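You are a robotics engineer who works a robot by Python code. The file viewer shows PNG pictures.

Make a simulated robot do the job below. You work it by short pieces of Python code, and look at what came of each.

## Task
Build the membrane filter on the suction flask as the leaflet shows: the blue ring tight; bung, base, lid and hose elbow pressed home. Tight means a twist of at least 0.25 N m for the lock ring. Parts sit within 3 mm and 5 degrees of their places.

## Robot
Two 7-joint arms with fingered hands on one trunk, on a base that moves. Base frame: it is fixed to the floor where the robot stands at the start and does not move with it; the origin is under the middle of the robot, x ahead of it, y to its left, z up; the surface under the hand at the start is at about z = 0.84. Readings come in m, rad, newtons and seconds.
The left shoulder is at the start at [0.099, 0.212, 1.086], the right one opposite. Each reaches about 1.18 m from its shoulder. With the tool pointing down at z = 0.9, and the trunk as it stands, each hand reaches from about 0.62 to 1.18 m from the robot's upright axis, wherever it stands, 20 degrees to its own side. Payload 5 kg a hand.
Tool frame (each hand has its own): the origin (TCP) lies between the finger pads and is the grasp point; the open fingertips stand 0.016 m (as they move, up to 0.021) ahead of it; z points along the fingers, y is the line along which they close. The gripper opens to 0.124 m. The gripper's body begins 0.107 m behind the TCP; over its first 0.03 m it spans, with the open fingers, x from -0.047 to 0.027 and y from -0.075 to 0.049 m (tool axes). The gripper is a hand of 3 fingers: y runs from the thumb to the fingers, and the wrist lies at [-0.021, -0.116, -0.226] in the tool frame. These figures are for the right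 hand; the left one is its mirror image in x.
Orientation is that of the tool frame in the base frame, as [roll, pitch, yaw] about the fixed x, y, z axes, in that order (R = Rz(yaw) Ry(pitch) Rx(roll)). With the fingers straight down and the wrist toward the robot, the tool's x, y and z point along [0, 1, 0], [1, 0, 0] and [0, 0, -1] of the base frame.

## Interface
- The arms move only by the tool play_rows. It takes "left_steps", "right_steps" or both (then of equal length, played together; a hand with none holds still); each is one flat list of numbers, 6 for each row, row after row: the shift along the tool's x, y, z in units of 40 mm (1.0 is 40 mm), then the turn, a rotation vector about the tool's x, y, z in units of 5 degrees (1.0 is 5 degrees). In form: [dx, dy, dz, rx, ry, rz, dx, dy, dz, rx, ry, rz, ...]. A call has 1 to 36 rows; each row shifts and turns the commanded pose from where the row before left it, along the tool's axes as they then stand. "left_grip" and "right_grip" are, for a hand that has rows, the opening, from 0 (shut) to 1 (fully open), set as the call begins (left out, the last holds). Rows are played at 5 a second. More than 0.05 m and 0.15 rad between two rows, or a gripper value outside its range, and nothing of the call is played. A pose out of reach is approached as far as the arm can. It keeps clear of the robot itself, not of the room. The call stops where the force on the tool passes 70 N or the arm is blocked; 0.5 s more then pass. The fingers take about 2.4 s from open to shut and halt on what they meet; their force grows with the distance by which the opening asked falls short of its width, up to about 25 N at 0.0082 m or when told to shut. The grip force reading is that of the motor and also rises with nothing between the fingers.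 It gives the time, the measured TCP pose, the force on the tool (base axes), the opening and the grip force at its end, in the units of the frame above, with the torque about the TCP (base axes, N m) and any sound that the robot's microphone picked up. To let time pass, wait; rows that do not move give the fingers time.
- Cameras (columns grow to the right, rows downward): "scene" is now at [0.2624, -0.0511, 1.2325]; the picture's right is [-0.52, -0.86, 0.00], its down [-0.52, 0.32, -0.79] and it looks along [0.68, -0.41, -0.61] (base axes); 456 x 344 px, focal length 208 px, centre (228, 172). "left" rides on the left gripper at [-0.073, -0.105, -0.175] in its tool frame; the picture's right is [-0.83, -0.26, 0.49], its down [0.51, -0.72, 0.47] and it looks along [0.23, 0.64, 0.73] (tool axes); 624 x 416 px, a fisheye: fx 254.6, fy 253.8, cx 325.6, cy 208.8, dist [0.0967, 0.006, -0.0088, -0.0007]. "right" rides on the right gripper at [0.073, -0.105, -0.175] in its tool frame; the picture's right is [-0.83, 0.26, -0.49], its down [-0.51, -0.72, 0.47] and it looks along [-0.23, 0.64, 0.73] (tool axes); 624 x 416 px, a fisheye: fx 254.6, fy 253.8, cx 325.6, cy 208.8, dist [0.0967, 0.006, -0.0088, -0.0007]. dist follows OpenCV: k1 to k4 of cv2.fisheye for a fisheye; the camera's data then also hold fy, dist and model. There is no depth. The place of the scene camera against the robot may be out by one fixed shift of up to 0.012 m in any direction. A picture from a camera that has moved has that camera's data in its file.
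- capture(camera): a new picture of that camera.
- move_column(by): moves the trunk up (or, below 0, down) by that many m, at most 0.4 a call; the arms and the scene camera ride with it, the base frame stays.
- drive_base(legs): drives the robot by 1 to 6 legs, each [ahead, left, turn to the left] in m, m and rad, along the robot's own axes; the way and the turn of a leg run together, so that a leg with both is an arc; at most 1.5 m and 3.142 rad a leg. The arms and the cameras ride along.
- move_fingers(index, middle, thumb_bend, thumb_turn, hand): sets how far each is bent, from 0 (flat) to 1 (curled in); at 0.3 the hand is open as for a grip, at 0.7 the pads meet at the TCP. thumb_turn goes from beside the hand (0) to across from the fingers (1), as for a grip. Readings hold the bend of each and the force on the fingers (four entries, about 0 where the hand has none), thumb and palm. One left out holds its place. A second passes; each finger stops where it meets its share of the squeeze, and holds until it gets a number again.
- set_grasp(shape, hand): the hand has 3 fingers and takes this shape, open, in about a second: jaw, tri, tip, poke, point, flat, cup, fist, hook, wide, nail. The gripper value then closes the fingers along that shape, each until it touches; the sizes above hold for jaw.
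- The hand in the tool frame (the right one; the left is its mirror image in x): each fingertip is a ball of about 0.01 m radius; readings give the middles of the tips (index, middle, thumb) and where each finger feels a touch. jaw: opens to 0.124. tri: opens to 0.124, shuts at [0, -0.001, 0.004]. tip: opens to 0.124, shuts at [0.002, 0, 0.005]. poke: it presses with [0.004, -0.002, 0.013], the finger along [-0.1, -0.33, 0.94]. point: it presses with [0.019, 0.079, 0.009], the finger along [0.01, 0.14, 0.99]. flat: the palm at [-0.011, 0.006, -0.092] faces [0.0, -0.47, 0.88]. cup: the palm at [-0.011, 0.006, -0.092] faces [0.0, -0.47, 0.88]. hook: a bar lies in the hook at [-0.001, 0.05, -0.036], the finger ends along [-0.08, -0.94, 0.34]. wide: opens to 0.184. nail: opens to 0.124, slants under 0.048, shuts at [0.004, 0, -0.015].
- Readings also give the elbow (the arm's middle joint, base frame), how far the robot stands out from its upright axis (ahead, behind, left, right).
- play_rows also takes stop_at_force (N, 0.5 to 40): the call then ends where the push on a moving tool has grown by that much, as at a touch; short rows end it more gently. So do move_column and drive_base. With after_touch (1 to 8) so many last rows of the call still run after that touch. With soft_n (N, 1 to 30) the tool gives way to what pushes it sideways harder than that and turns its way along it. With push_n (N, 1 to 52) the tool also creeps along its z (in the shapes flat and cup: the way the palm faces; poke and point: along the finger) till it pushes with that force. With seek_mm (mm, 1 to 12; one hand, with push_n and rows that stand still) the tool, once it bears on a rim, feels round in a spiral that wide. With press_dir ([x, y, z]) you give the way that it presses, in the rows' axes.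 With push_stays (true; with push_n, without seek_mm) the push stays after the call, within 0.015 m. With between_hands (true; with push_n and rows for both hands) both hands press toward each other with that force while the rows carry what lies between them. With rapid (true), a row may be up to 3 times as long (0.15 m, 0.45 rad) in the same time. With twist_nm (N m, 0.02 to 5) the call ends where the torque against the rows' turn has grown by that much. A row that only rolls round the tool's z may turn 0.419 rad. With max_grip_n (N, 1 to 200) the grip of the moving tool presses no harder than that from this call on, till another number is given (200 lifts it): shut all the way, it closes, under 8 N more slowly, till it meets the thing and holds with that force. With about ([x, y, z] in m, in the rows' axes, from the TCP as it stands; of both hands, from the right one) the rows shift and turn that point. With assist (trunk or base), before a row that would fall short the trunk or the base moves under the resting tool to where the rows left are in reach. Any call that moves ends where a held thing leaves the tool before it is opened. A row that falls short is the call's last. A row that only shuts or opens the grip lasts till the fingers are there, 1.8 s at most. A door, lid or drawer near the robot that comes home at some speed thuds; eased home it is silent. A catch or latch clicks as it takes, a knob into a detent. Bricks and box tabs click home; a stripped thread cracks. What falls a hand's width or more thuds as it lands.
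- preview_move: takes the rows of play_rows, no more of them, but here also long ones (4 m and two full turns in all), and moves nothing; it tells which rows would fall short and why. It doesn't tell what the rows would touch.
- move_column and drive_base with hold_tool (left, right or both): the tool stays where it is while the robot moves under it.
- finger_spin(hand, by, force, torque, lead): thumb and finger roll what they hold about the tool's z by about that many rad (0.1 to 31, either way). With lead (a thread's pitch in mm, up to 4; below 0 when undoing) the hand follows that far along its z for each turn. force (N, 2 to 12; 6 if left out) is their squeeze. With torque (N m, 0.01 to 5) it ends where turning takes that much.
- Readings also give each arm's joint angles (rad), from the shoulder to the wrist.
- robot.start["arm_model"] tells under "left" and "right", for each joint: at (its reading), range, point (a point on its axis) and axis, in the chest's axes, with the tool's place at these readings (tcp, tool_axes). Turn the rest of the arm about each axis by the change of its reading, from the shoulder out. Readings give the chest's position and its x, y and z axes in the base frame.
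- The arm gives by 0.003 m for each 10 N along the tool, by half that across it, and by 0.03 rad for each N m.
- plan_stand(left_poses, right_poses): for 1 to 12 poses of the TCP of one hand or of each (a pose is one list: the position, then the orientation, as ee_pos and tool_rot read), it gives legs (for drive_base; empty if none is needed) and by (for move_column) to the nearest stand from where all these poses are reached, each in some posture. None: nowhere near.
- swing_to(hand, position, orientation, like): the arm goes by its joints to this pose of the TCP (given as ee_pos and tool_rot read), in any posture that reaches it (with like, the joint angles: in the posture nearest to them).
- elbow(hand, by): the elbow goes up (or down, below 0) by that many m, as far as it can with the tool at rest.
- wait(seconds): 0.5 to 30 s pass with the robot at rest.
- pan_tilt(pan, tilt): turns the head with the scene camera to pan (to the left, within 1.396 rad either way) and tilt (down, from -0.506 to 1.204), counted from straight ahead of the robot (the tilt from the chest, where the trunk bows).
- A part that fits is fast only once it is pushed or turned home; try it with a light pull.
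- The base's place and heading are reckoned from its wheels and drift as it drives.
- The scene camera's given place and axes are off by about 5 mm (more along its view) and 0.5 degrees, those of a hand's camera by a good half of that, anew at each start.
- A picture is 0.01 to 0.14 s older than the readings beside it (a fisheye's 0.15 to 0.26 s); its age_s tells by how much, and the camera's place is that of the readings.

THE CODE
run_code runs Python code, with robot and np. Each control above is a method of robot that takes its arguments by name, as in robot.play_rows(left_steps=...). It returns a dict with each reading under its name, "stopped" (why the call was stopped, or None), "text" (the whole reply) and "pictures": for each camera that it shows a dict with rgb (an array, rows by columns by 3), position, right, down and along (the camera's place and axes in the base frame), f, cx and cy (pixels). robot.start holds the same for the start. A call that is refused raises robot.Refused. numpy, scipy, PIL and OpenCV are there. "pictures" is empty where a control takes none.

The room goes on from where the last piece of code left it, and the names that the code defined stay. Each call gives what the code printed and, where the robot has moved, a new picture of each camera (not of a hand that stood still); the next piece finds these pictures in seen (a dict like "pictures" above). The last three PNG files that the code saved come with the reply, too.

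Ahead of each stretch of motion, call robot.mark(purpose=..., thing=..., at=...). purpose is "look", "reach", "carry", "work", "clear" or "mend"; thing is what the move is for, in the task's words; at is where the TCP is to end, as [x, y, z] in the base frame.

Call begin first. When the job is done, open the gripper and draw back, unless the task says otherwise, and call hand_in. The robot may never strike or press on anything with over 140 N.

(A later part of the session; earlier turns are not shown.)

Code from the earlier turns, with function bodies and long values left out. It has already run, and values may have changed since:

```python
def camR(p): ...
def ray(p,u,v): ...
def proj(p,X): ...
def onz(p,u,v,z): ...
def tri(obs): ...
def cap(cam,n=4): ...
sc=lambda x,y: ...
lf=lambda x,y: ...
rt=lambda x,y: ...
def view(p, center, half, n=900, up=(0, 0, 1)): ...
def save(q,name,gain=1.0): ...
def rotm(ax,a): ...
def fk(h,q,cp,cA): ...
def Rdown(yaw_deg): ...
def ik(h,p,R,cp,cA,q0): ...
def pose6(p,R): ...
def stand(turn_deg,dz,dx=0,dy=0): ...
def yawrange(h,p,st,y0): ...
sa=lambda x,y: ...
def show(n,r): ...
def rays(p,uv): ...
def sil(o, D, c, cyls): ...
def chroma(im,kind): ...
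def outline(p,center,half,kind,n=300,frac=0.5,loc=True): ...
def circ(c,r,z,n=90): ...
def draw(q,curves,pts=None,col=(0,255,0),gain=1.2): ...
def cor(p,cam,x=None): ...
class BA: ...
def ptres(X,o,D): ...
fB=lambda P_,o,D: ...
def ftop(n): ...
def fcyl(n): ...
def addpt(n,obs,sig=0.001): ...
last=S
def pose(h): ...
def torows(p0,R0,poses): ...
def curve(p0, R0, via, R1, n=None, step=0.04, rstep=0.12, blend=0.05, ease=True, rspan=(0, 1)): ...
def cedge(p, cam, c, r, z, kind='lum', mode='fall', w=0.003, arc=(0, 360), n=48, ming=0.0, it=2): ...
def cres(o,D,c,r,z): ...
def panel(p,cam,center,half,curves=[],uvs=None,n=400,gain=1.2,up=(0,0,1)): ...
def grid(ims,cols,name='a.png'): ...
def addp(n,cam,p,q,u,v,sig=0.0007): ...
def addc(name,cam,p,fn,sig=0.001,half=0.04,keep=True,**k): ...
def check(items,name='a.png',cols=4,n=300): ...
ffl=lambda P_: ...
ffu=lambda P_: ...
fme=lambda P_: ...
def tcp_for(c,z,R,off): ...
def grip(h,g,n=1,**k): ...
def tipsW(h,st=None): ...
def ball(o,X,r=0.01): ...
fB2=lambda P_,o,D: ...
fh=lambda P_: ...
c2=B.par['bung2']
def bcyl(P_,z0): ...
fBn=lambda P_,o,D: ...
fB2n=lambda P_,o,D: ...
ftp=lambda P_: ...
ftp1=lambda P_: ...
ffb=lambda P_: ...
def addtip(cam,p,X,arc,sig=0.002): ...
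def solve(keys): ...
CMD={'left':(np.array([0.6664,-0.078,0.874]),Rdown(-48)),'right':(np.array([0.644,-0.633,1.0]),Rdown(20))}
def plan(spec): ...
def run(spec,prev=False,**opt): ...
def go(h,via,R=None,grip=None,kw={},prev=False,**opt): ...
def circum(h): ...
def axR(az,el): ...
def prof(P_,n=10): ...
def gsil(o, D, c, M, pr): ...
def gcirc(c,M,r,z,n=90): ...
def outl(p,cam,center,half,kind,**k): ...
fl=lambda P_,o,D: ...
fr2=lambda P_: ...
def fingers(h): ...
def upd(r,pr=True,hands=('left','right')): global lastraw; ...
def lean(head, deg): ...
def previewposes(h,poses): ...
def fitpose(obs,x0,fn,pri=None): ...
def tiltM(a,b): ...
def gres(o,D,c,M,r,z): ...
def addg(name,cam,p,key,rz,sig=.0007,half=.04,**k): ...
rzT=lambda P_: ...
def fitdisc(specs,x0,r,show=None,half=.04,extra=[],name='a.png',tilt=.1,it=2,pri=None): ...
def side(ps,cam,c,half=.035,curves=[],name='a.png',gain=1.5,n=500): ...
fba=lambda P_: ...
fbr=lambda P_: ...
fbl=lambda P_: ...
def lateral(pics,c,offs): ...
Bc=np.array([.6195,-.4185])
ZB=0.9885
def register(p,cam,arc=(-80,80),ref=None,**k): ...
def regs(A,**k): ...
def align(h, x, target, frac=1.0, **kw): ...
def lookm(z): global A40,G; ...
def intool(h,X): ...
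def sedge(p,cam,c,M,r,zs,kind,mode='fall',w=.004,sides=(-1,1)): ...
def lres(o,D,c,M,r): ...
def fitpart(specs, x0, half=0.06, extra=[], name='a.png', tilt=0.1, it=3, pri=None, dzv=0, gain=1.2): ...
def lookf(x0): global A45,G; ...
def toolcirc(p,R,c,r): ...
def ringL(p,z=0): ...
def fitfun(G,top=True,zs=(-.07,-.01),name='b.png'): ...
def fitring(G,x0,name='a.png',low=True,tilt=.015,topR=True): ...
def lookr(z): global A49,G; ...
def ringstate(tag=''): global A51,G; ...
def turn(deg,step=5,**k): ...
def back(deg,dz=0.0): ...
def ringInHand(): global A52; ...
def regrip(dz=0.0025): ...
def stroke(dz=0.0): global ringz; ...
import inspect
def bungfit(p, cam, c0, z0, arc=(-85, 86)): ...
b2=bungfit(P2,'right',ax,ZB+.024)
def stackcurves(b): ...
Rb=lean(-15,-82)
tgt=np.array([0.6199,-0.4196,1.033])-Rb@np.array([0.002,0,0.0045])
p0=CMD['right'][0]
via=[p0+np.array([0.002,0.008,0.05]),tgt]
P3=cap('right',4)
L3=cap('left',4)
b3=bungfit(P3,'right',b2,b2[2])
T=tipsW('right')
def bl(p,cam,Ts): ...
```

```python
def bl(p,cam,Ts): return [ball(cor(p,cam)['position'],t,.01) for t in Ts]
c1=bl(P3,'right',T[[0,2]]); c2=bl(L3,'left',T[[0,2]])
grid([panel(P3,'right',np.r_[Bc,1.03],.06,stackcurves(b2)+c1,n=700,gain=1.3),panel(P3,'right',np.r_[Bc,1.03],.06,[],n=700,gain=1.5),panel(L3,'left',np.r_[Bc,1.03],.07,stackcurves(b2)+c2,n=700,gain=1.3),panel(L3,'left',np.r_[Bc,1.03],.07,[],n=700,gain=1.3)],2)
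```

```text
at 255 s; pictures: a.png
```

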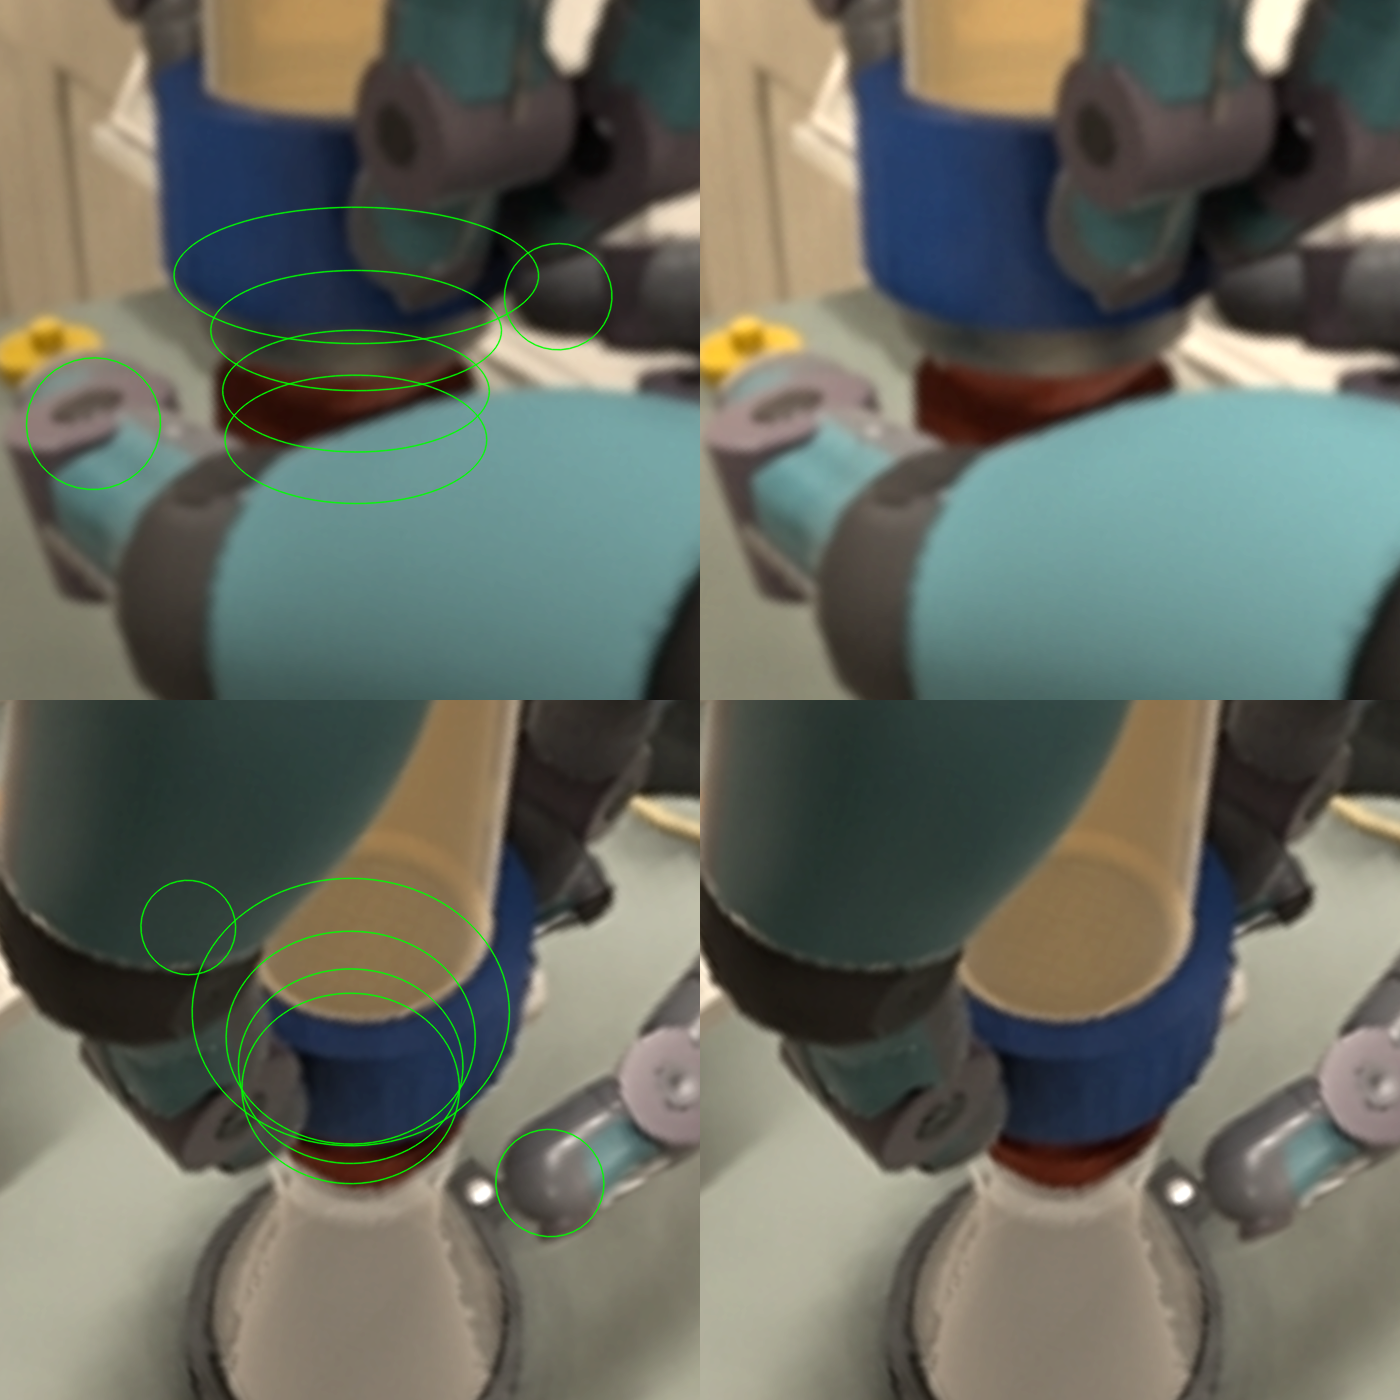

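```python
p0,R0=CMD['right']; d=R0.T@np.array([-0.0005,0.001,0.004])
r=upd(robot.play_rows(right_steps=list(d/.04)+[0,0,0]+[0]*30,right_grip=0.037/0.124,max_grip_n=20)); CMD['right']=(p0+R0@d,R0); fingers('right'); fingers('left')
print(r.get('left_mean force'),r.get('right_mean force'),r.get('heard'))
P4=cap('right',4); L4=cap('left',4); T=tipsW('right'); print(T.round(4))
grid([panel(P4,'right',np.r_[Bc,1.035],.05,bl(P4,'right',T[[0,2]]),n=700,gain=1.5),panel(L4,'left',np.r_[Bc,1.035],.06,bl(L4,'left',T[[0,2]]),n=700,gain=1.3)],2)
```

```text
stopped: None t 257.1
  left [ 0.6154 -0.4179  1.0672] head -101.7 tilt 0.27 F [-0.6, -0.3, -1.7] T [0.03, 0.0, 0.0] w 0.0508 g 15.1
  right [ 0.6179 -0.4234  1.0342] head -15.1 tilt 81.76 F [0.4, -0.5, -0.4] T [-0.03, -0.01, 0.01] w 0.0437 g 20.1
  | right joints allow a turn about the tool's z of: [2.793, -3.316]
  tips [[0.0019, 0.03, 0.0043], [-0.0136, -0.0042, -0.0688], [0.0001, -0.0321, 0.0026]] ff [18.3, 0.0, 0.0, 0.0, 17.2, 0.0] bend [0.56, 0.99, 0.56, 1.0] touch [[0.0026, 0.0244, 0.004], None, [0.0014, -0.025, 0.0031]]
  tips [[-0.0089, 0.0346, 0.0059], [0.0149, 0.0359, 0.0057], [0.0002, -0.0373, 0.0033]] ff [8.8, 5.4, 0.1, 0.0, 13.5, 0.0] bend [0.54, 0.53, 0.55, 1.0] touch [[-0.0058, 0.0288, 0.0059], [0.0129, 0.0297, 0.0052], [-0.0002, -0.0284, 0.0022]]
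[-0.4, -0.28, -1.97] [0.44, 0.32, -0.14] None
[[ 0.648  -0.4268  1.0355]
 [ 0.5956 -0.4899  1.0306]
 [ 0.5876 -0.4125  1.0339]]
at 257 s; pictures: scene, right, a.png
```

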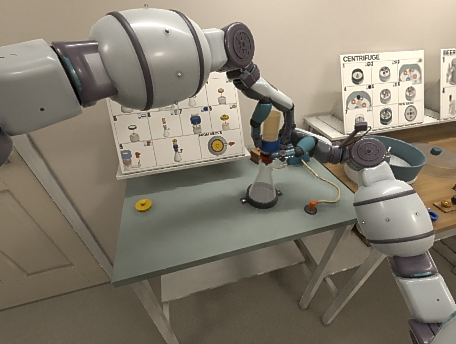

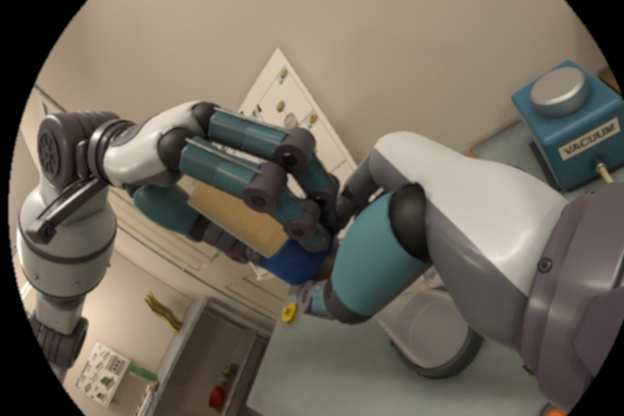

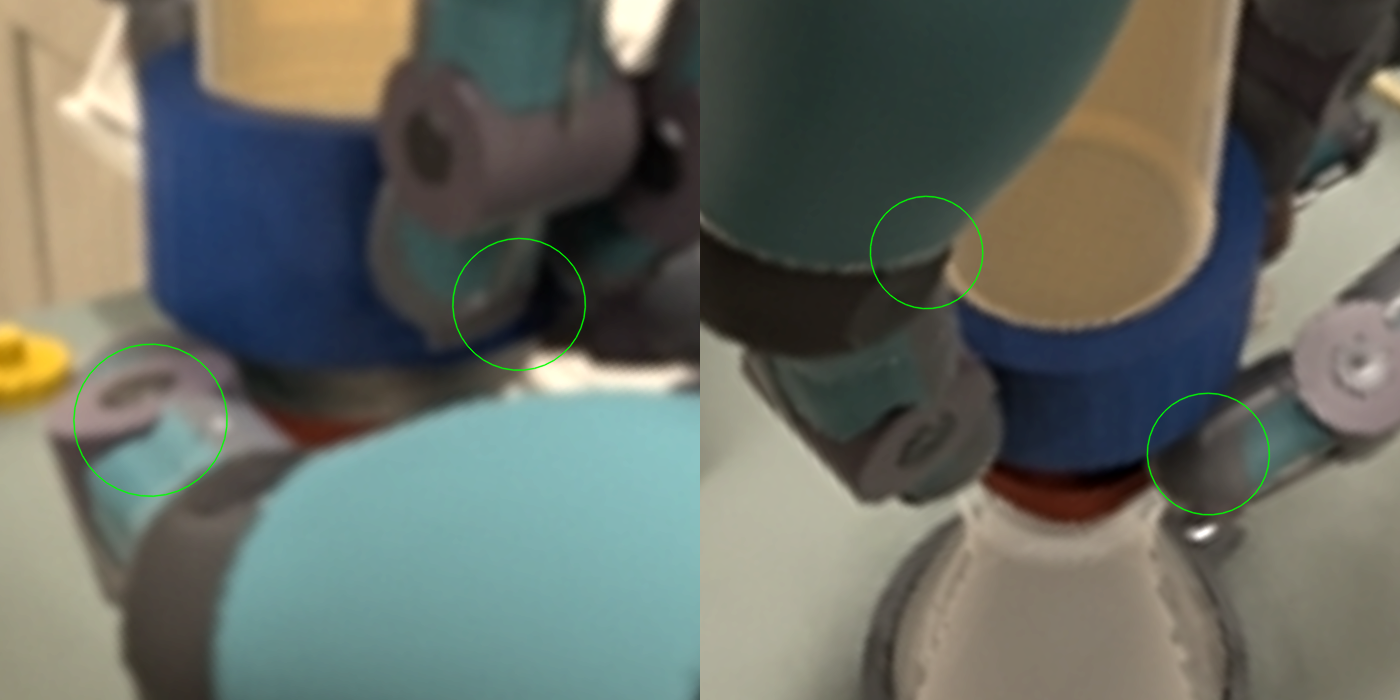

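```python
robot.mark(purpose='work',thing='lock ring (tighten)',at=pose('left')[0].round(4).tolist())
r=turn(12,step=1,twist_nm=0.38); print(r['text'][:330]); print(r.get('heard'))
```

```text
stopped: None t 262.1
  left [ 0.6151 -0.4177  1.0672] head -113.3 tilt 0.31 F [0.6, -0.8, -1.8] T [-0.01, 0.0, 0.33] w 0.0507 g 14.1
  right [ 0.6179 -0.4234  1.0343] head -15.7 tilt 81.82 F [-0.4, 0.6, -0.3] T [0.02, -0.01, -0.33] w 0.0424 g 18.5
  | left joints allow a turn about the tool's z of: [0.698, -2.443]
  tips [[-0.0089, 0.0346, 0.0059], [0.0161, 0.035, 0.0051], [0.0003, -0.0378, 0.0021]] ff [8.0, 7.1, 0.0, 0.0, 13.8, 0.1] bend [0.54, 0.53, 0.53, 1.0] touch [[-0.005, 0.0276, 0.005], [0.0135, 0.029, 0.0049], [0.0002, -0.0291, 0.0027]]
  tips [[0.0012, 0.0299, 0.0038], [-0.0127, -0.002, -0.0706], [0.0013, -0.033, 0.004]] ff [17.7, 0.0, 0.0, 0.1, 17.2, 0.1] bend [0.57, 1.0, 0.57, 1.0] touch [[0.0008, 0.0232, 0.0047], None, [0.0025, -0.0253, 0.0028]]
time_s: 262.1
left_ee_pos: [0.6151, -0.4177, 1.0672]
left_tool_rot: [-3.137, 0.003, -0.406]
left_ft_force: [0.6, -0.8, -1.8]
left_ft_torque: [-0.01, 0.0, 0.33]
left_gripper_width: 0.0507
left_grasp_force: 14.1
left_shape: jaw
left_bend: [0.54, 0.53, 0.53, 1.0]
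left_finger forces: [8.0, 7.1, 0.0, 0.0, 13.8, 0.1]
left_fingertips: 
None
at 262 s; pictures: scene, left
```

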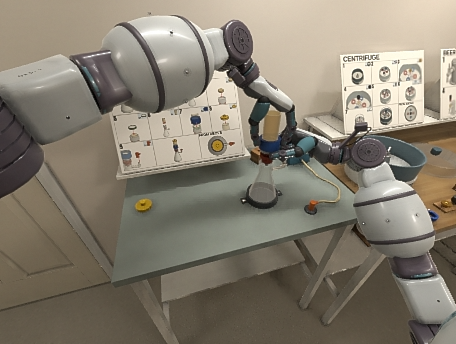

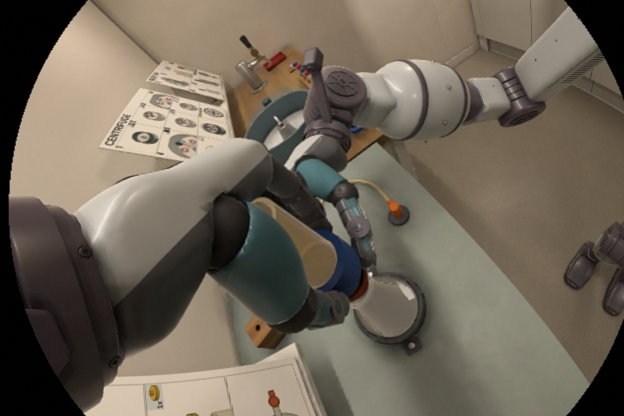

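```python
r=turn(6,step=1,twist_nm=0.1); print(r.get('heard'))
```

```text
stopped: None t 263.9
  left [ 0.6164 -0.4175  1.0689] head -119.1 tilt 0.23 F [0.4, 1.2, 1.4] T [0.0, 0.05, 0.37] w 0.0508 g 14.3
  right [ 0.6181 -0.4238  1.0337] head -15.8 tilt 81.77 F [-0.5, -0.1, -0.2] T [-0.04, -0.07, -0.35] w 0.04 g 5.4
  | left joints allow a turn about the tool's z of: [0.524, -1.92]
  tips [[-0.0084, 0.0344, 0.0051], [0.0161, 0.035, 0.0051], [0.0003, -0.0378, 0.0021]] ff [8.5, 6.7, 0.0, 0.0, 14.6, 0.0] bend [0.54, 0.53, 0.53, 1.0] touch [[-0.0071, 0.0279, 0.005], [0.0127, 0.0285, 0.0047], [0.0001, -0.0291, 0.003]]
  tips [[0.0008, 0.0287, 0.0056], [-0.0127, -0.002, -0.0706], [-0.0007, -0.0322, 0.0049]] ff [12.2, 0.1, 0.2, 0.0, 13.5, 0.0] bend [0.57, 1.0, 0.58, 1.0] touch [[0.0018, 0.0219, 0.0053], None, [0.0019, -0.0259, 0.0026]]
None
at 264 s; pictures: scene, left
```

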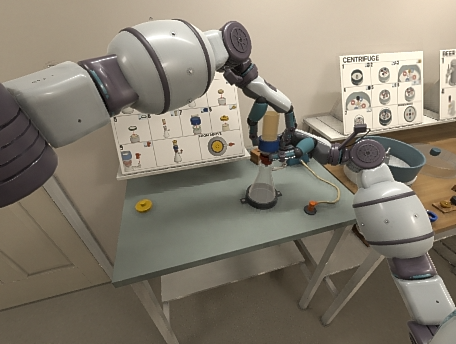

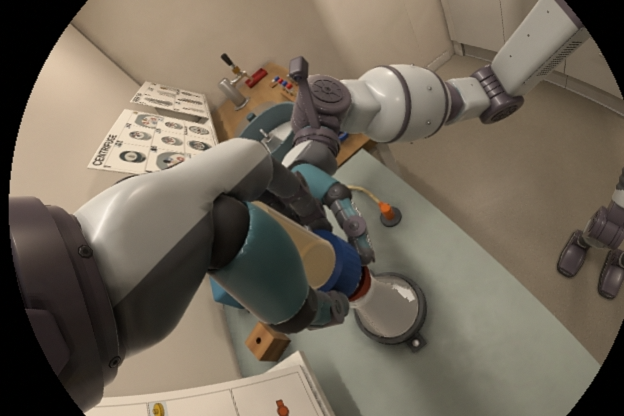

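```python
L5=cap('left',4); S5=cap('scene',4)
E=np.array([0.4895,-0.517,0.865])
grid([panel(L5,'left',E,.05,[circ(E[:2],.009,.879)],n=600,gain=1.3),panel(S5,'scene',E,.05,[circ(E[:2],.009,.879)],n=600,gain=1.3),panel(L5,'left',E+[.05,-.1,0],.22,[],n=600,gain=1.3),panel(S5,'scene',E+[.05,-.1,0],.22,[],n=600,gain=1.3)],2)
Re=lean(-15,-25); p0,R0=pose('right'); CMD['right']=(p0,R0)
pre=np.array([0.4895,-0.517,0.872])-Re[:,2]*0.055
viaE=[p0-R0[:,2]*0.06,np.array([0.555,-0.525,1.02]),pre]; print(pre)
go('right',viaE,Re,prev=True,kw=dict(step=.025,rspan=(0.2,1)))
```

```text
[ 0.4835 -0.5395  0.9218]
13 rows: every row is in reach
right fingertips at the last pose, as now bent (base frame): [[0.513, -0.545, 0.92], [0.472, -0.581, 0.983], [0.453, -0.532, 0.92]]
at 264 s; pictures: scene, a.png
```

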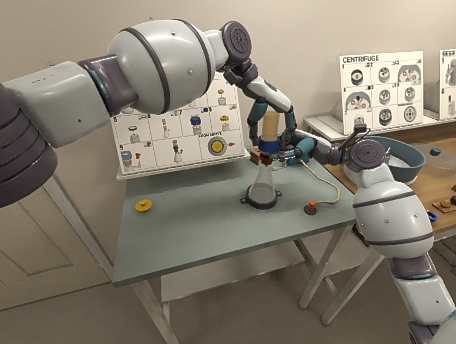

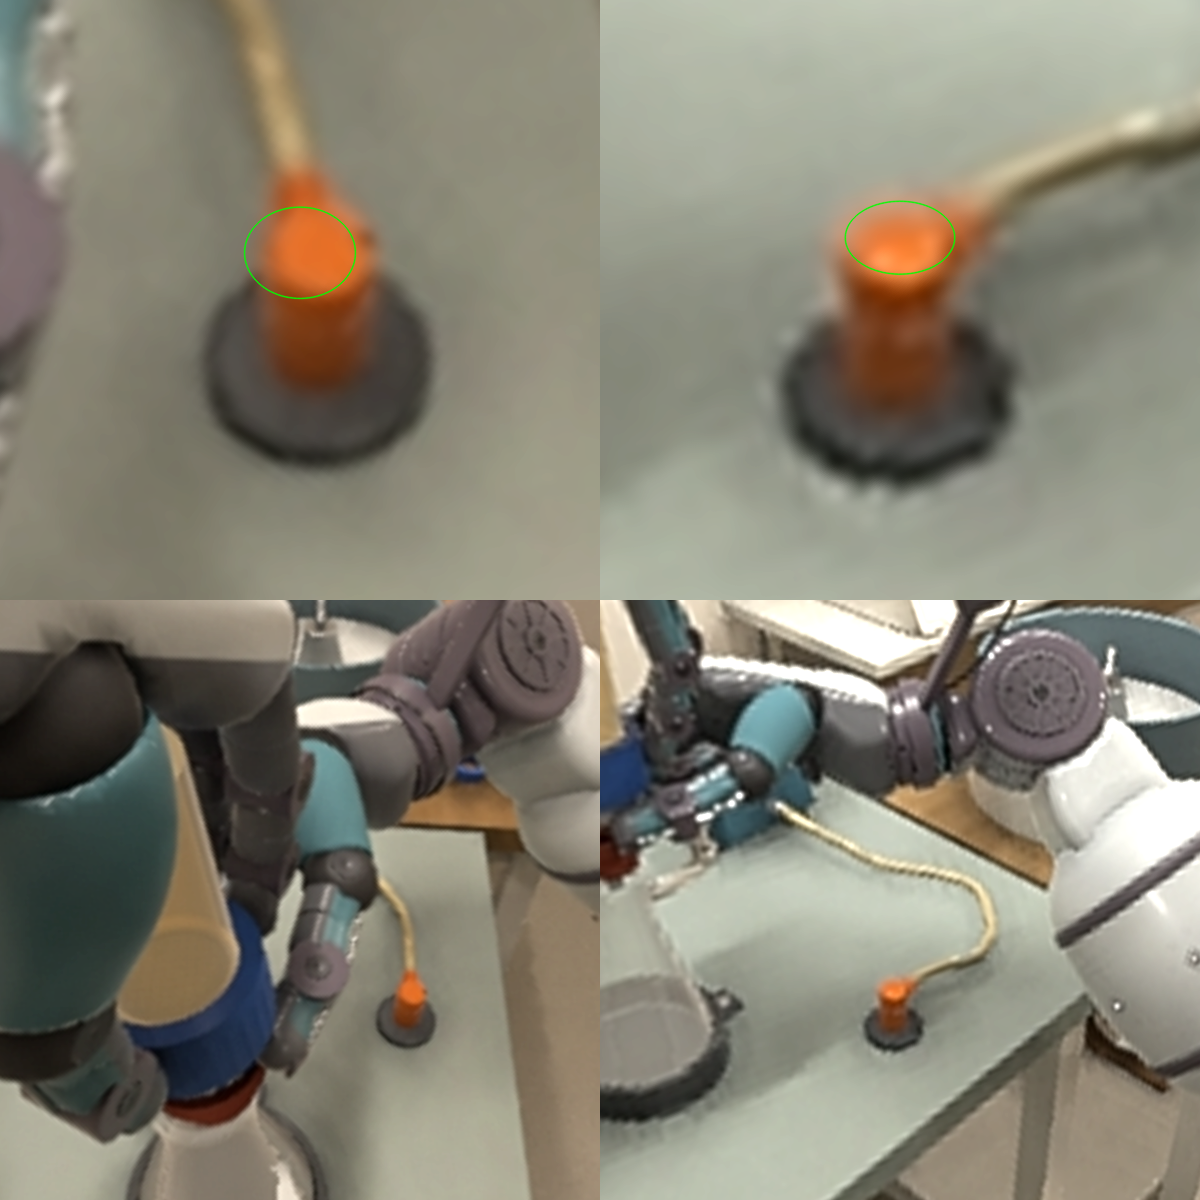

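```python
robot.mark(purpose='clear',thing='base (let go, wait above the hose elbow)',at=pre.round(4).tolist())
grip('right',0.066/0.124,1)
r=go('right',viaE,Re,kw=dict(step=.025,rspan=(0.2,1)))
print(last['right_elbow'],last['right_joint angles']); upd(r,hands=('left',)); fingers('left')
P6=cap('right',4); L6=cap('left',4); S6=cap('scene',4)
grid([panel(P6,'right',np.r_[Bc,1.0],.05,[circ(Bc,.023,ZB)],n=600,gain=1.3),panel(L6,'left',np.r_[Bc,1.0],.05,[circ(Bc,.023,ZB)],n=600,gain=1.3),panel(S6,'scene',np.r_[Bc,1.0],.05,[],n=600,gain=1.3),panel(P6,'right',E,.05,[circ(E[:2],.009,.879)],n=600,gain=1.3)],2)
```

```text
stopped: None t 265.5
  right [ 0.6177 -0.4235  1.0344] head -15.1 tilt 81.82 F [0.2, -0.2, -0.3] T [0.03, -0.01, 0.03] w 0.0662 g 0.0
  | right joints allow a turn about the tool's z of: [2.793, -3.316]
  tips [[0.0007, 0.0434, 0.0053], [-0.0133, -0.0039, -0.0571], [0.0, -0.0445, 0.0039]] ff [0.0, 0.0, 0.1, 0.1, 0.0, 0.1] bend [0.48, 0.93, 0.49, 1.0] touch None
stopped: None t 268.7
  right [ 0.4836 -0.5398  0.9261] head -14.1 tilt 25.38 F [-0.8, 0.3, 0.2] T [-0.02, 0.01, -0.03] w 0.0662 g 0.0
  | right joints allow a turn about the tool's z of: [3.316, -3.491]
  (cmd resynced)
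[-0.0391, -0.5676, 0.8989] [0.082, 0.785, 0.873, 2.168, 1.295, -1.405, 0.386]
stopped: None t 268.7
  left [ 0.6158 -0.4167  1.068 ] head -120.0 tilt 0.29 F [-0.2, -0.4, -2.1] T [-0.03, 0.02, -0.03] w 0.0501 g 12.0
  | right joints allow a turn about the tool's z of: [3.316, -3.491]
  tips [[-0.0086, 0.035, 0.0054], [0.0158, 0.0351, 0.005], [0.0004, -0.0373, 0.004]] ff [6.5, 5.3, 0.1, 0.0, 11.0, 0.0] bend [0.54, 0.53, 0.54, 1.0] touch [[-0.0062, 0.0282, 0.0046], [0.0129, 0.0279, 0.0052], [0.0006, -0.029, 0.0041]]
at 269 s; pictures: scene, right, a.png
```

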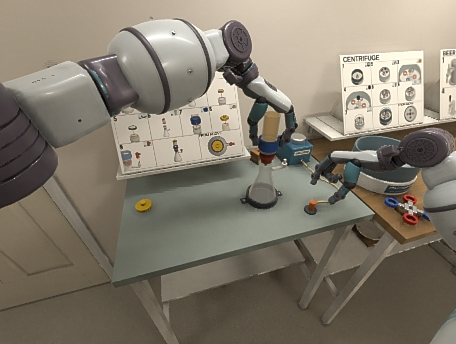

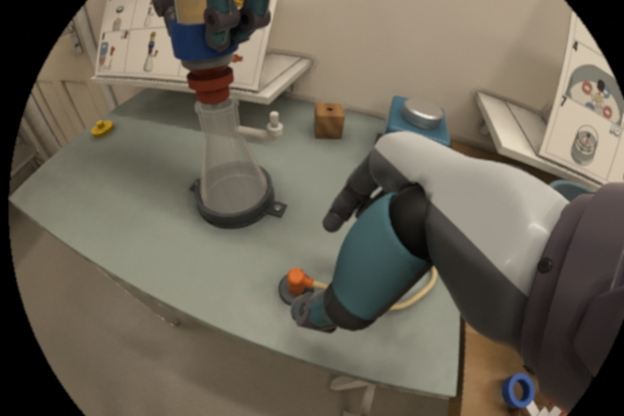

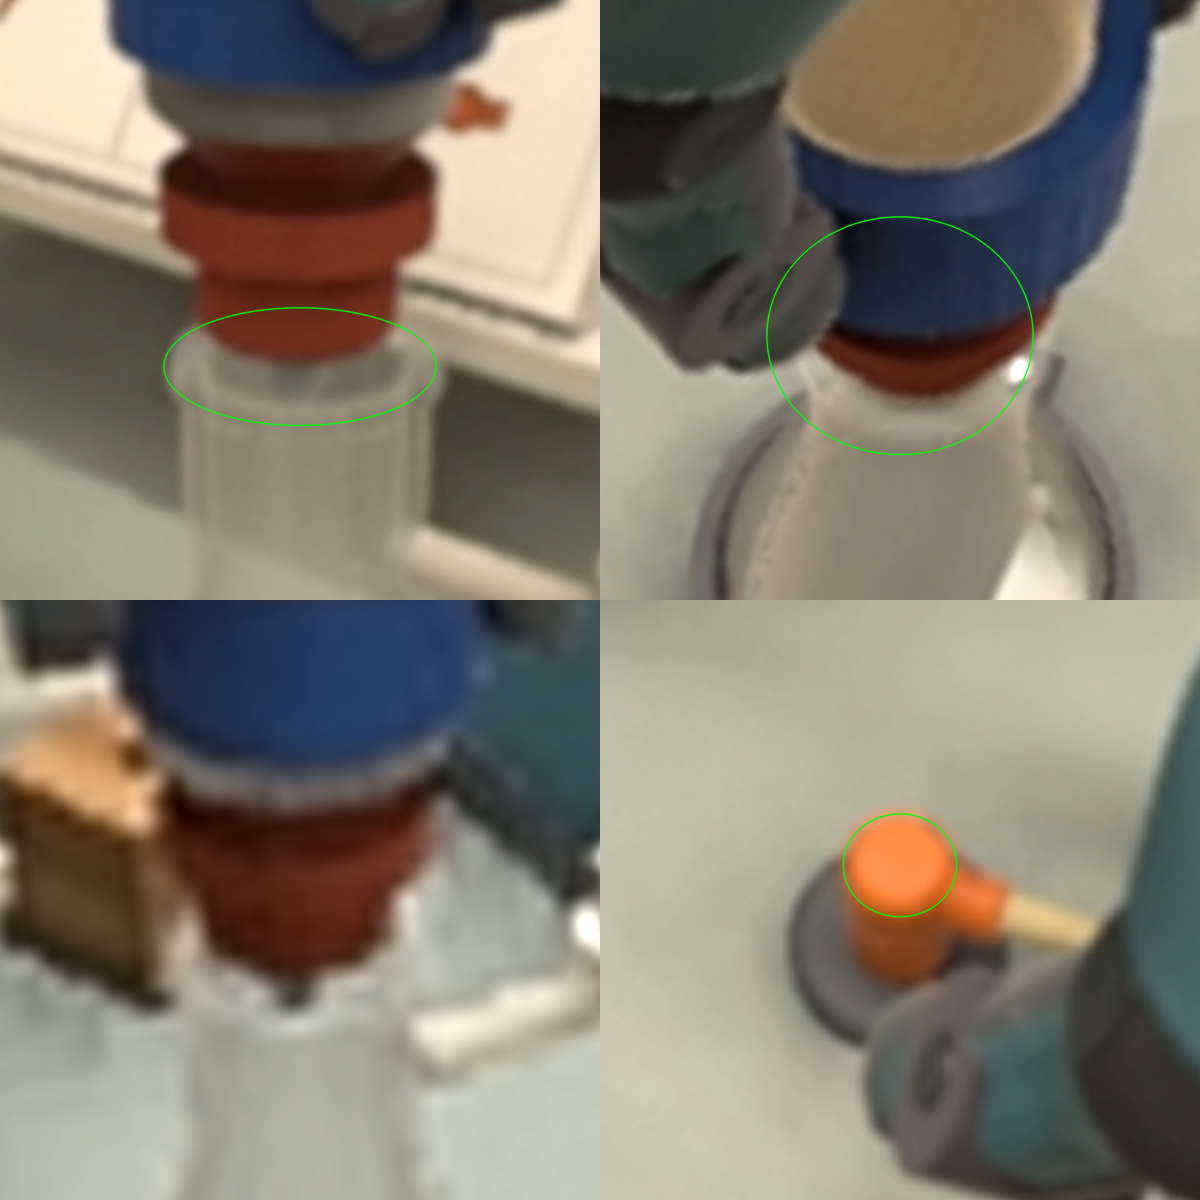

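```python
CMD['left']=pose('left'); p0,R0=CMD['left']
t=p0+np.array([0.0009,-0.0015,0]); t[2]=1.041
robot.mark(purpose='mend',thing='bung (back into the flask neck)',at=t.round(4).tolist())
r=go('left',[np.r_[t[:2],p0[2]-.004],t],grip=0.042/0.124,kw=dict(step=.003,blend=.002),stop_at_force=6,max_grip_n=24); print(r.get('heard')); fingers('left')
P7=cap('right',4); L7=cap('left',4)
grid([panel(P7,'right',np.r_[Bc,1.0],.05,[],n=600,gain=1.3),panel(L7,'left',np.r_[Bc,1.0],.05,[],n=600,gain=1.3)],2)
```

```text
stopped: stopped in row 7 (left hand): the force on the tool changed by as much as was asked; the commanded pose now lies on the row's line, as far along as the tool got t 270.6
  left [ 0.6172 -0.419   1.0586] head -120.0 tilt 0.29 F [0.3, -0.4, -2.6] T [-0.02, -0.01, 0.01] w 0.0486 g 20.4
  | left joints allow a turn about the tool's z of: [0.524, -2.443] | stopped in row 7 (left hand): the force on the tool changed by as much as was asked; the commanded pose now lies on the row's line, as far along as the tool got
  (cmd resynced)
None
  tips [[-0.0088, 0.0343, 0.0049], [0.0158, 0.0351, 0.005], [-0.001, -0.0373, 0.0037]] ff [13.4, 8.9, 0.1, 0.1, 20.6, 0.0] bend [0.54, 0.54, 0.56, 1.0] touch [[-0.0065, 0.0285, 0.0049], [0.0133, 0.0272, 0.0054], [-0.0009, -0.0293, 0.0051]]
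at 271 s; pictures: scene, left, a.png
```

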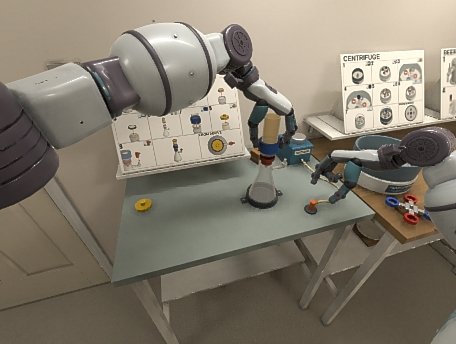

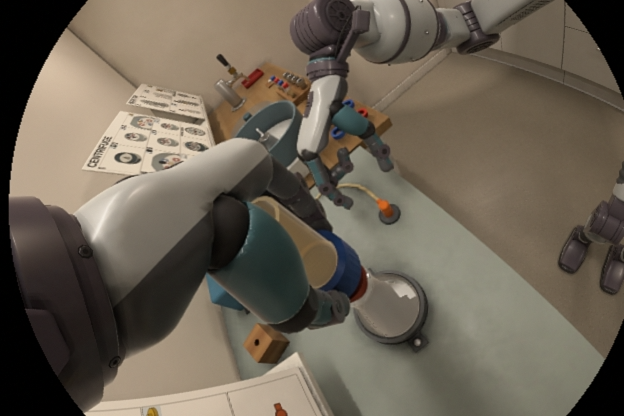

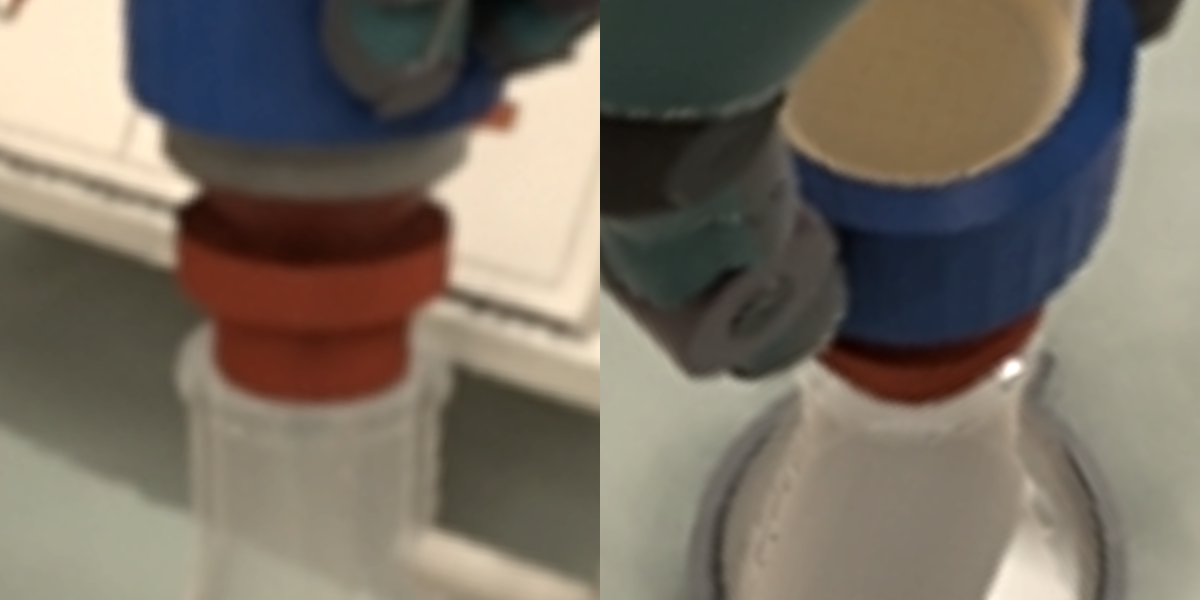

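```python
p0,R0=CMD['left']; t=p0.copy(); t[2]=1.040
r=go('left',[t],kw=dict(step=.003),stop_at_force=9); print(r.get('heard'))
```

```text
stopped: stopped in row 9 (left hand): the force on the tool changed by as much as was asked; the commanded pose now lies on the row's line, as far along as the tool got t 273.1
  left [ 0.6178 -0.4176  1.0432] head -120.0 tilt 0.30 F [0.7, 1.0, 0.3] T [-0.07, -0.02, 0.0] w 0.0485 g 20.1
  | left joints allow a turn about the tool's z of: [0.524, -2.443] | stopped in row 9 (left hand): the force on the tool changed by as much as was asked; the commanded pose now lies on the row's line, as far along as the tool got
  (cmd resynced)
None
at 273 s; pictures: scene, left
```

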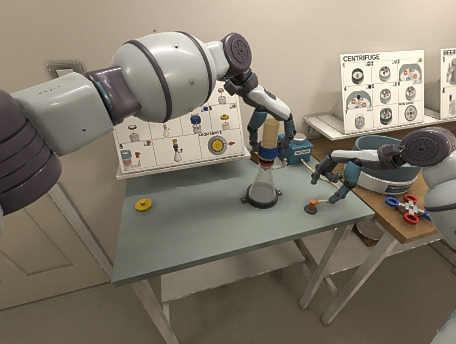

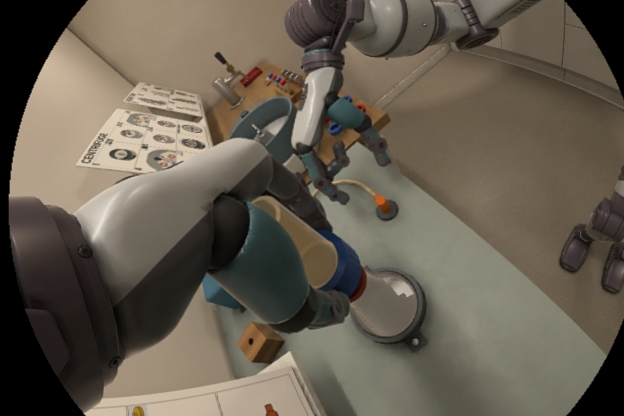

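```python
robot.mark(purpose='work',thing='bung (press home)',at=[0.6178,-0.4176,1.041])
r=upd(robot.play_rows(left_steps=[0]*6*7,push_n=26)); CMD['left']=pose('left'); print(r['text'][:200]); print('heard',r.get('heard'), r.get('left_mean force')); fingers('left')
P8=cap('right',4)
grid([panel(P7,'right',np.r_[Bc,1.0],.05,[],n=600,gain=1.3),panel(P8,'right',np.r_[Bc,1.0],.05,[],n=600,gain=1.3)],2)
```

```text
stopped: None t 274.8
  left [ 0.6159 -0.4189  1.0415] head -119.8 tilt 0.54 F [1.8, -0.2, 23.4] T [0.04, -0.07, 0.04] w 0.05 g 23.9
  right [ 0.4819 -0.539   0.9266] head -14.1 tilt 25.38 F [0.2, 1.2, -0.5] T [-0.01, -0.01, 0.03] w 0.0662 g 0.1
  | left joints allow a turn about the tool's z of: [0.524, -2.443]
time_s: 274.8
left_ee_pos: [0.6159, -0.4189, 1.0415]
left_tool_rot: [3.139, -0.009, -0.52]
left_ft_force: [1.8, -0.2, 23.4]
left_mean force: [1.56, 0.03, 18.06]
left_ft_torque: [0.04, -0.07, 0.04]
lef
heard None [1.56, 0.03, 18.06]
  tips [[-0.0096, 0.0325, 0.004], [0.0162, 0.0344, 0.0044], [0.0001, -0.0372, 0.0029]] ff [15.8, 11.3, 0.0, 0.0, 27.0, 0.1] bend [0.55, 0.55, 0.54, 1.0] touch [[-0.006, 0.0273, 0.0049], [0.0138, 0.0287, 0.0035], [-0.0004, -0.0299, 0.003]]
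at 275 s; pictures: scene, a.png
```

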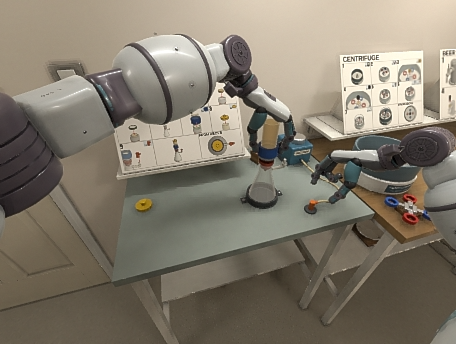

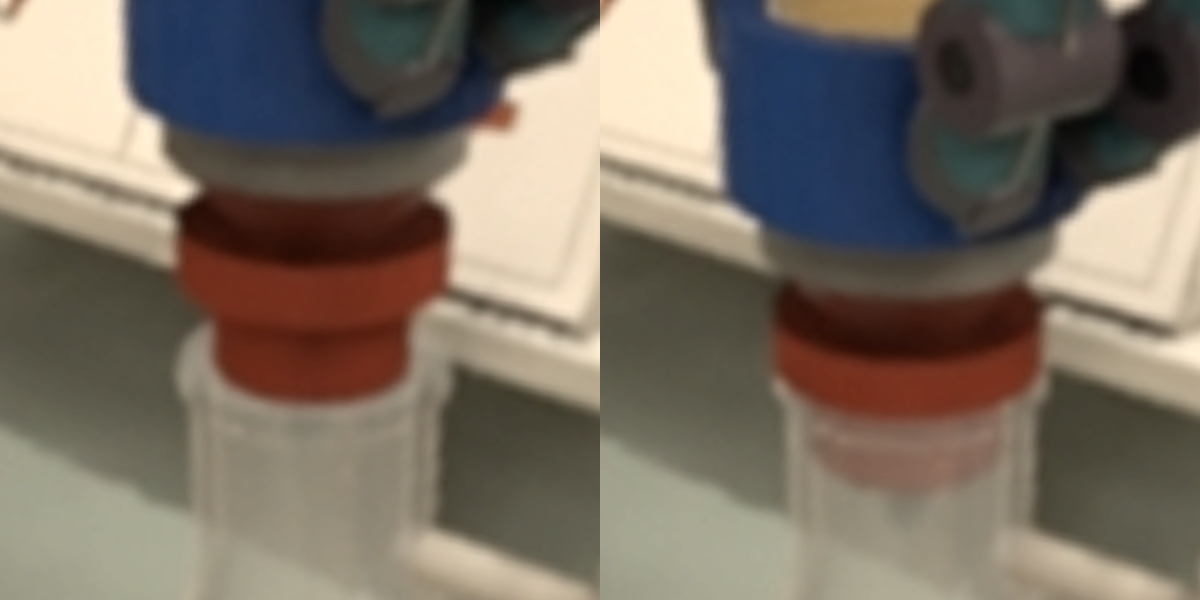

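```python
r=upd(robot.play_rows(left_steps=[0]*6*6,push_n=33),hands=('left',)); CMD['left']=pose('left'); print('heard',r.get('heard'), r.get('left_mean force')); fingers('left')
P9=cap('right',4)
grid([panel(P8,'right',np.r_[Bc,1.0],.05,[],n=600,gain=1.3),panel(P9,'right',np.r_[Bc,1.0],.05,[],n=600,gain=1.3)],2)
```

```text
stopped: None t 276.2
  left [ 0.6149 -0.4182  1.0402] head -119.8 tilt 0.68 F [2.6, -0.7, 29.3] T [-0.04, -0.02, 0.04] w 0.051 g 24.0
  | left joints allow a turn about the tool's z of: [0.524, -2.443]
heard None [2.43, -0.44, 27.99]
  tips [[-0.008, 0.0312, 0.0034], [0.0162, 0.0344, 0.0044], [-0.0006, -0.0387, 0.0033]] ff [16.3, 12.0, 0.1, 0.0, 28.2, 0.0] bend [0.56, 0.55, 0.54, 1.0] touch [[-0.006, 0.0265, 0.0036], [0.0136, 0.0271, 0.004], [-0.0006, -0.03, 0.0033]]
at 276 s; pictures: scene, a.png
```

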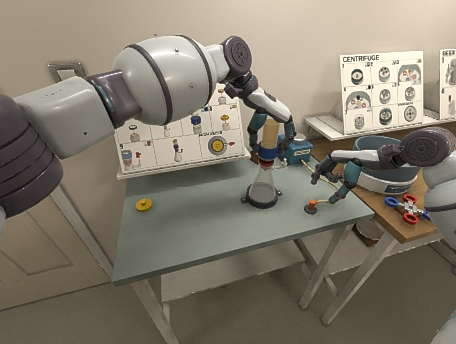

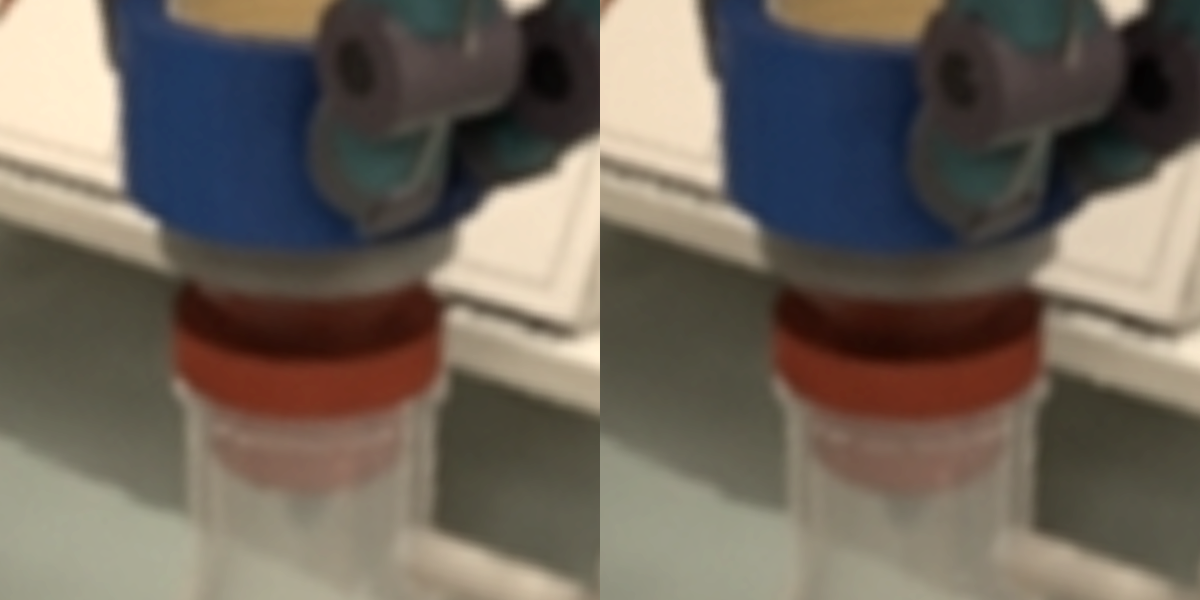

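```python
r=upd(robot.play_rows(left_steps=[0]*6*5,push_n=41),hands=('left',)); CMD['left']=pose('left'); print('heard',r.get('heard'), r.get('left_mean force')); fingers('left')
print([k for k in r.keys() if not k.startswith(('left_','right_'))])
P10=cap('right',4)
grid([panel(P9,'right',np.r_[Bc,1.0],.05,[],n=600,gain=1.3),panel(P10,'right',np.r_[Bc,1.0],.05,[],n=600,gain=1.3)],2)
```

```text
stopped: None t 277.5
  left [ 0.6146 -0.4186  1.032 ] head -119.8 tilt 0.58 F [-0.2, 0.4, 30.4] T [-0.05, -0.05, -0.02] w 0.0507 g 24.0
  | left joints allow a turn about the tool's z of: [0.524, -2.443]
heard None [1.53, -0.16, 30.72]
  tips [[-0.008, 0.0312, 0.0034], [0.0162, 0.0344, 0.0044], [0.0004, -0.0381, 0.0027]] ff [16.8, 12.3, 0.0, 0.0, 28.3, 0.1] bend [0.56, 0.55, 0.54, 1.0] touch [[-0.0061, 0.0264, 0.0041], [0.0142, 0.0275, 0.0041], [0.0004, -0.0307, 0.0032]]
['stopped', 'text', 'time_s', "left joints allow a turn about the tool's z of", 'trunk travel left (down, up)', 'robot x, y, heading', 'stands out', 'chest position', 'chest axes', 'head pan, tilt', 'pictures']
at 278 s; pictures: scene, left, a.png
```

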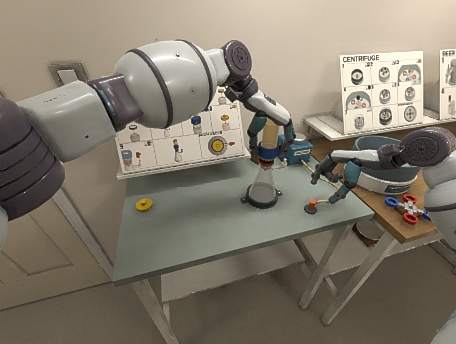

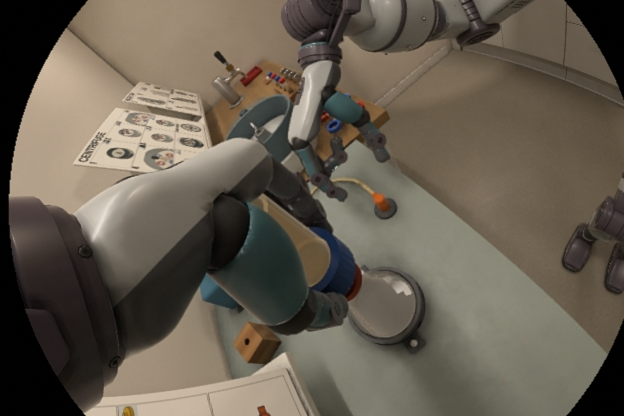

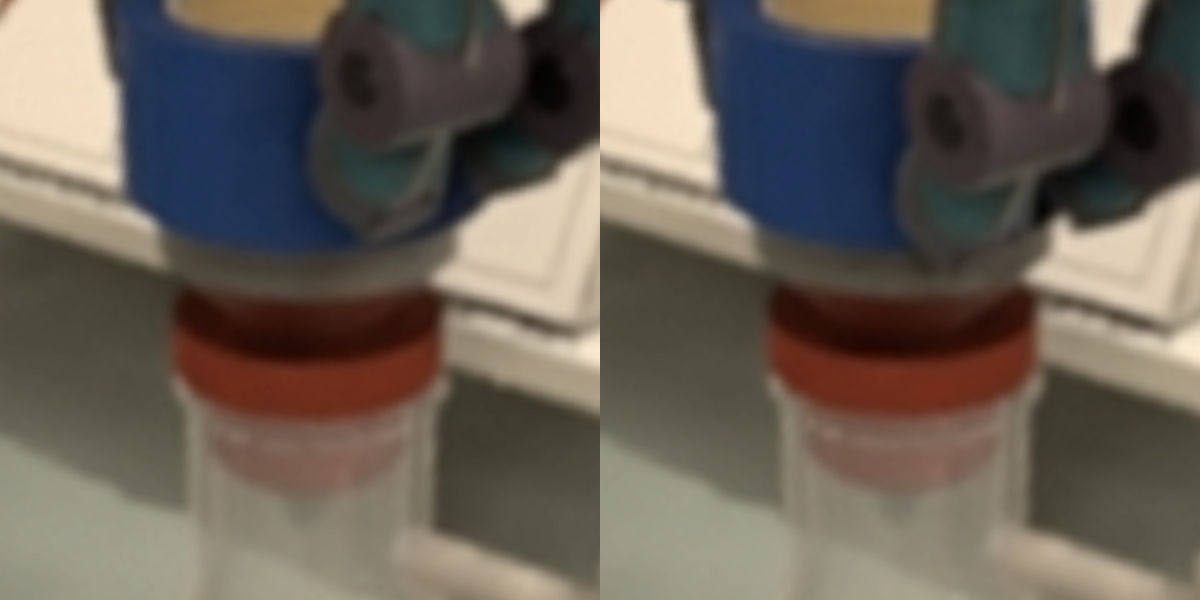

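```python
robot.mark(purpose='work',thing='bung (check with a light pull)',at=[0.6146,-0.4186,1.036])
r=upd(robot.play_rows(left_steps=[0,0,-0.002/.04,0,0,0]*4+[0]*12),hands=('left',)); CMD['left']=pose('left'); print('heard',r.get('heard'), r.get('left_mean force'))
```

```text
stopped: None t 278.8
  left [ 0.6147 -0.4185  1.0322] head -120.0 tilt 0.45 F [0.0, -0.6, 15.6] T [-0.1, 0.01, 0.01] w 0.0503 g 23.9
  | left joints allow a turn about the tool's z of: [0.524, -2.443]
heard None [-1.26, -0.22, 15.81]
at 279 s; pictures: scene
```

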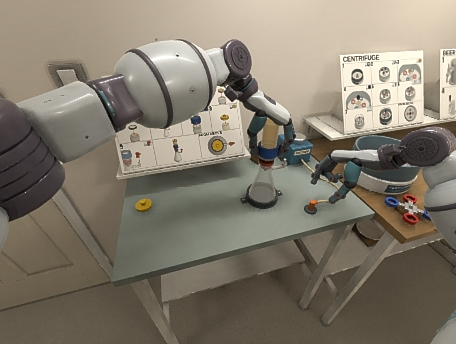

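```python
r=upd(robot.play_rows(left_steps=[0,0,-0.0026/.04,0,0,0]*5+[0]*18),hands=('left',)); CMD['left']=pose('left'); print('heard',r.get('heard'), r.get('left_mean force'))
P11=cap('right',4)
grid([panel(P10,'right',np.r_[Bc,1.0],.05,[],n=600,gain=1.3),panel(P11,'right',np.r_[Bc,1.0],.05,[],n=600,gain=1.3)],2)
```

```text
stopped: None t 280.6
  left [ 0.6159 -0.4183  1.037 ] head -119.8 tilt 0.21 F [-0.7, -0.2, -2.6] T [-0.02, 0.05, 0.0] w 0.0483 g 22.1
  | left joints allow a turn about the tool's z of: [0.524, -2.443]
heard None [-0.3, 0.12, -2.54]
at 281 s; pictures: scene, left, a.png
```

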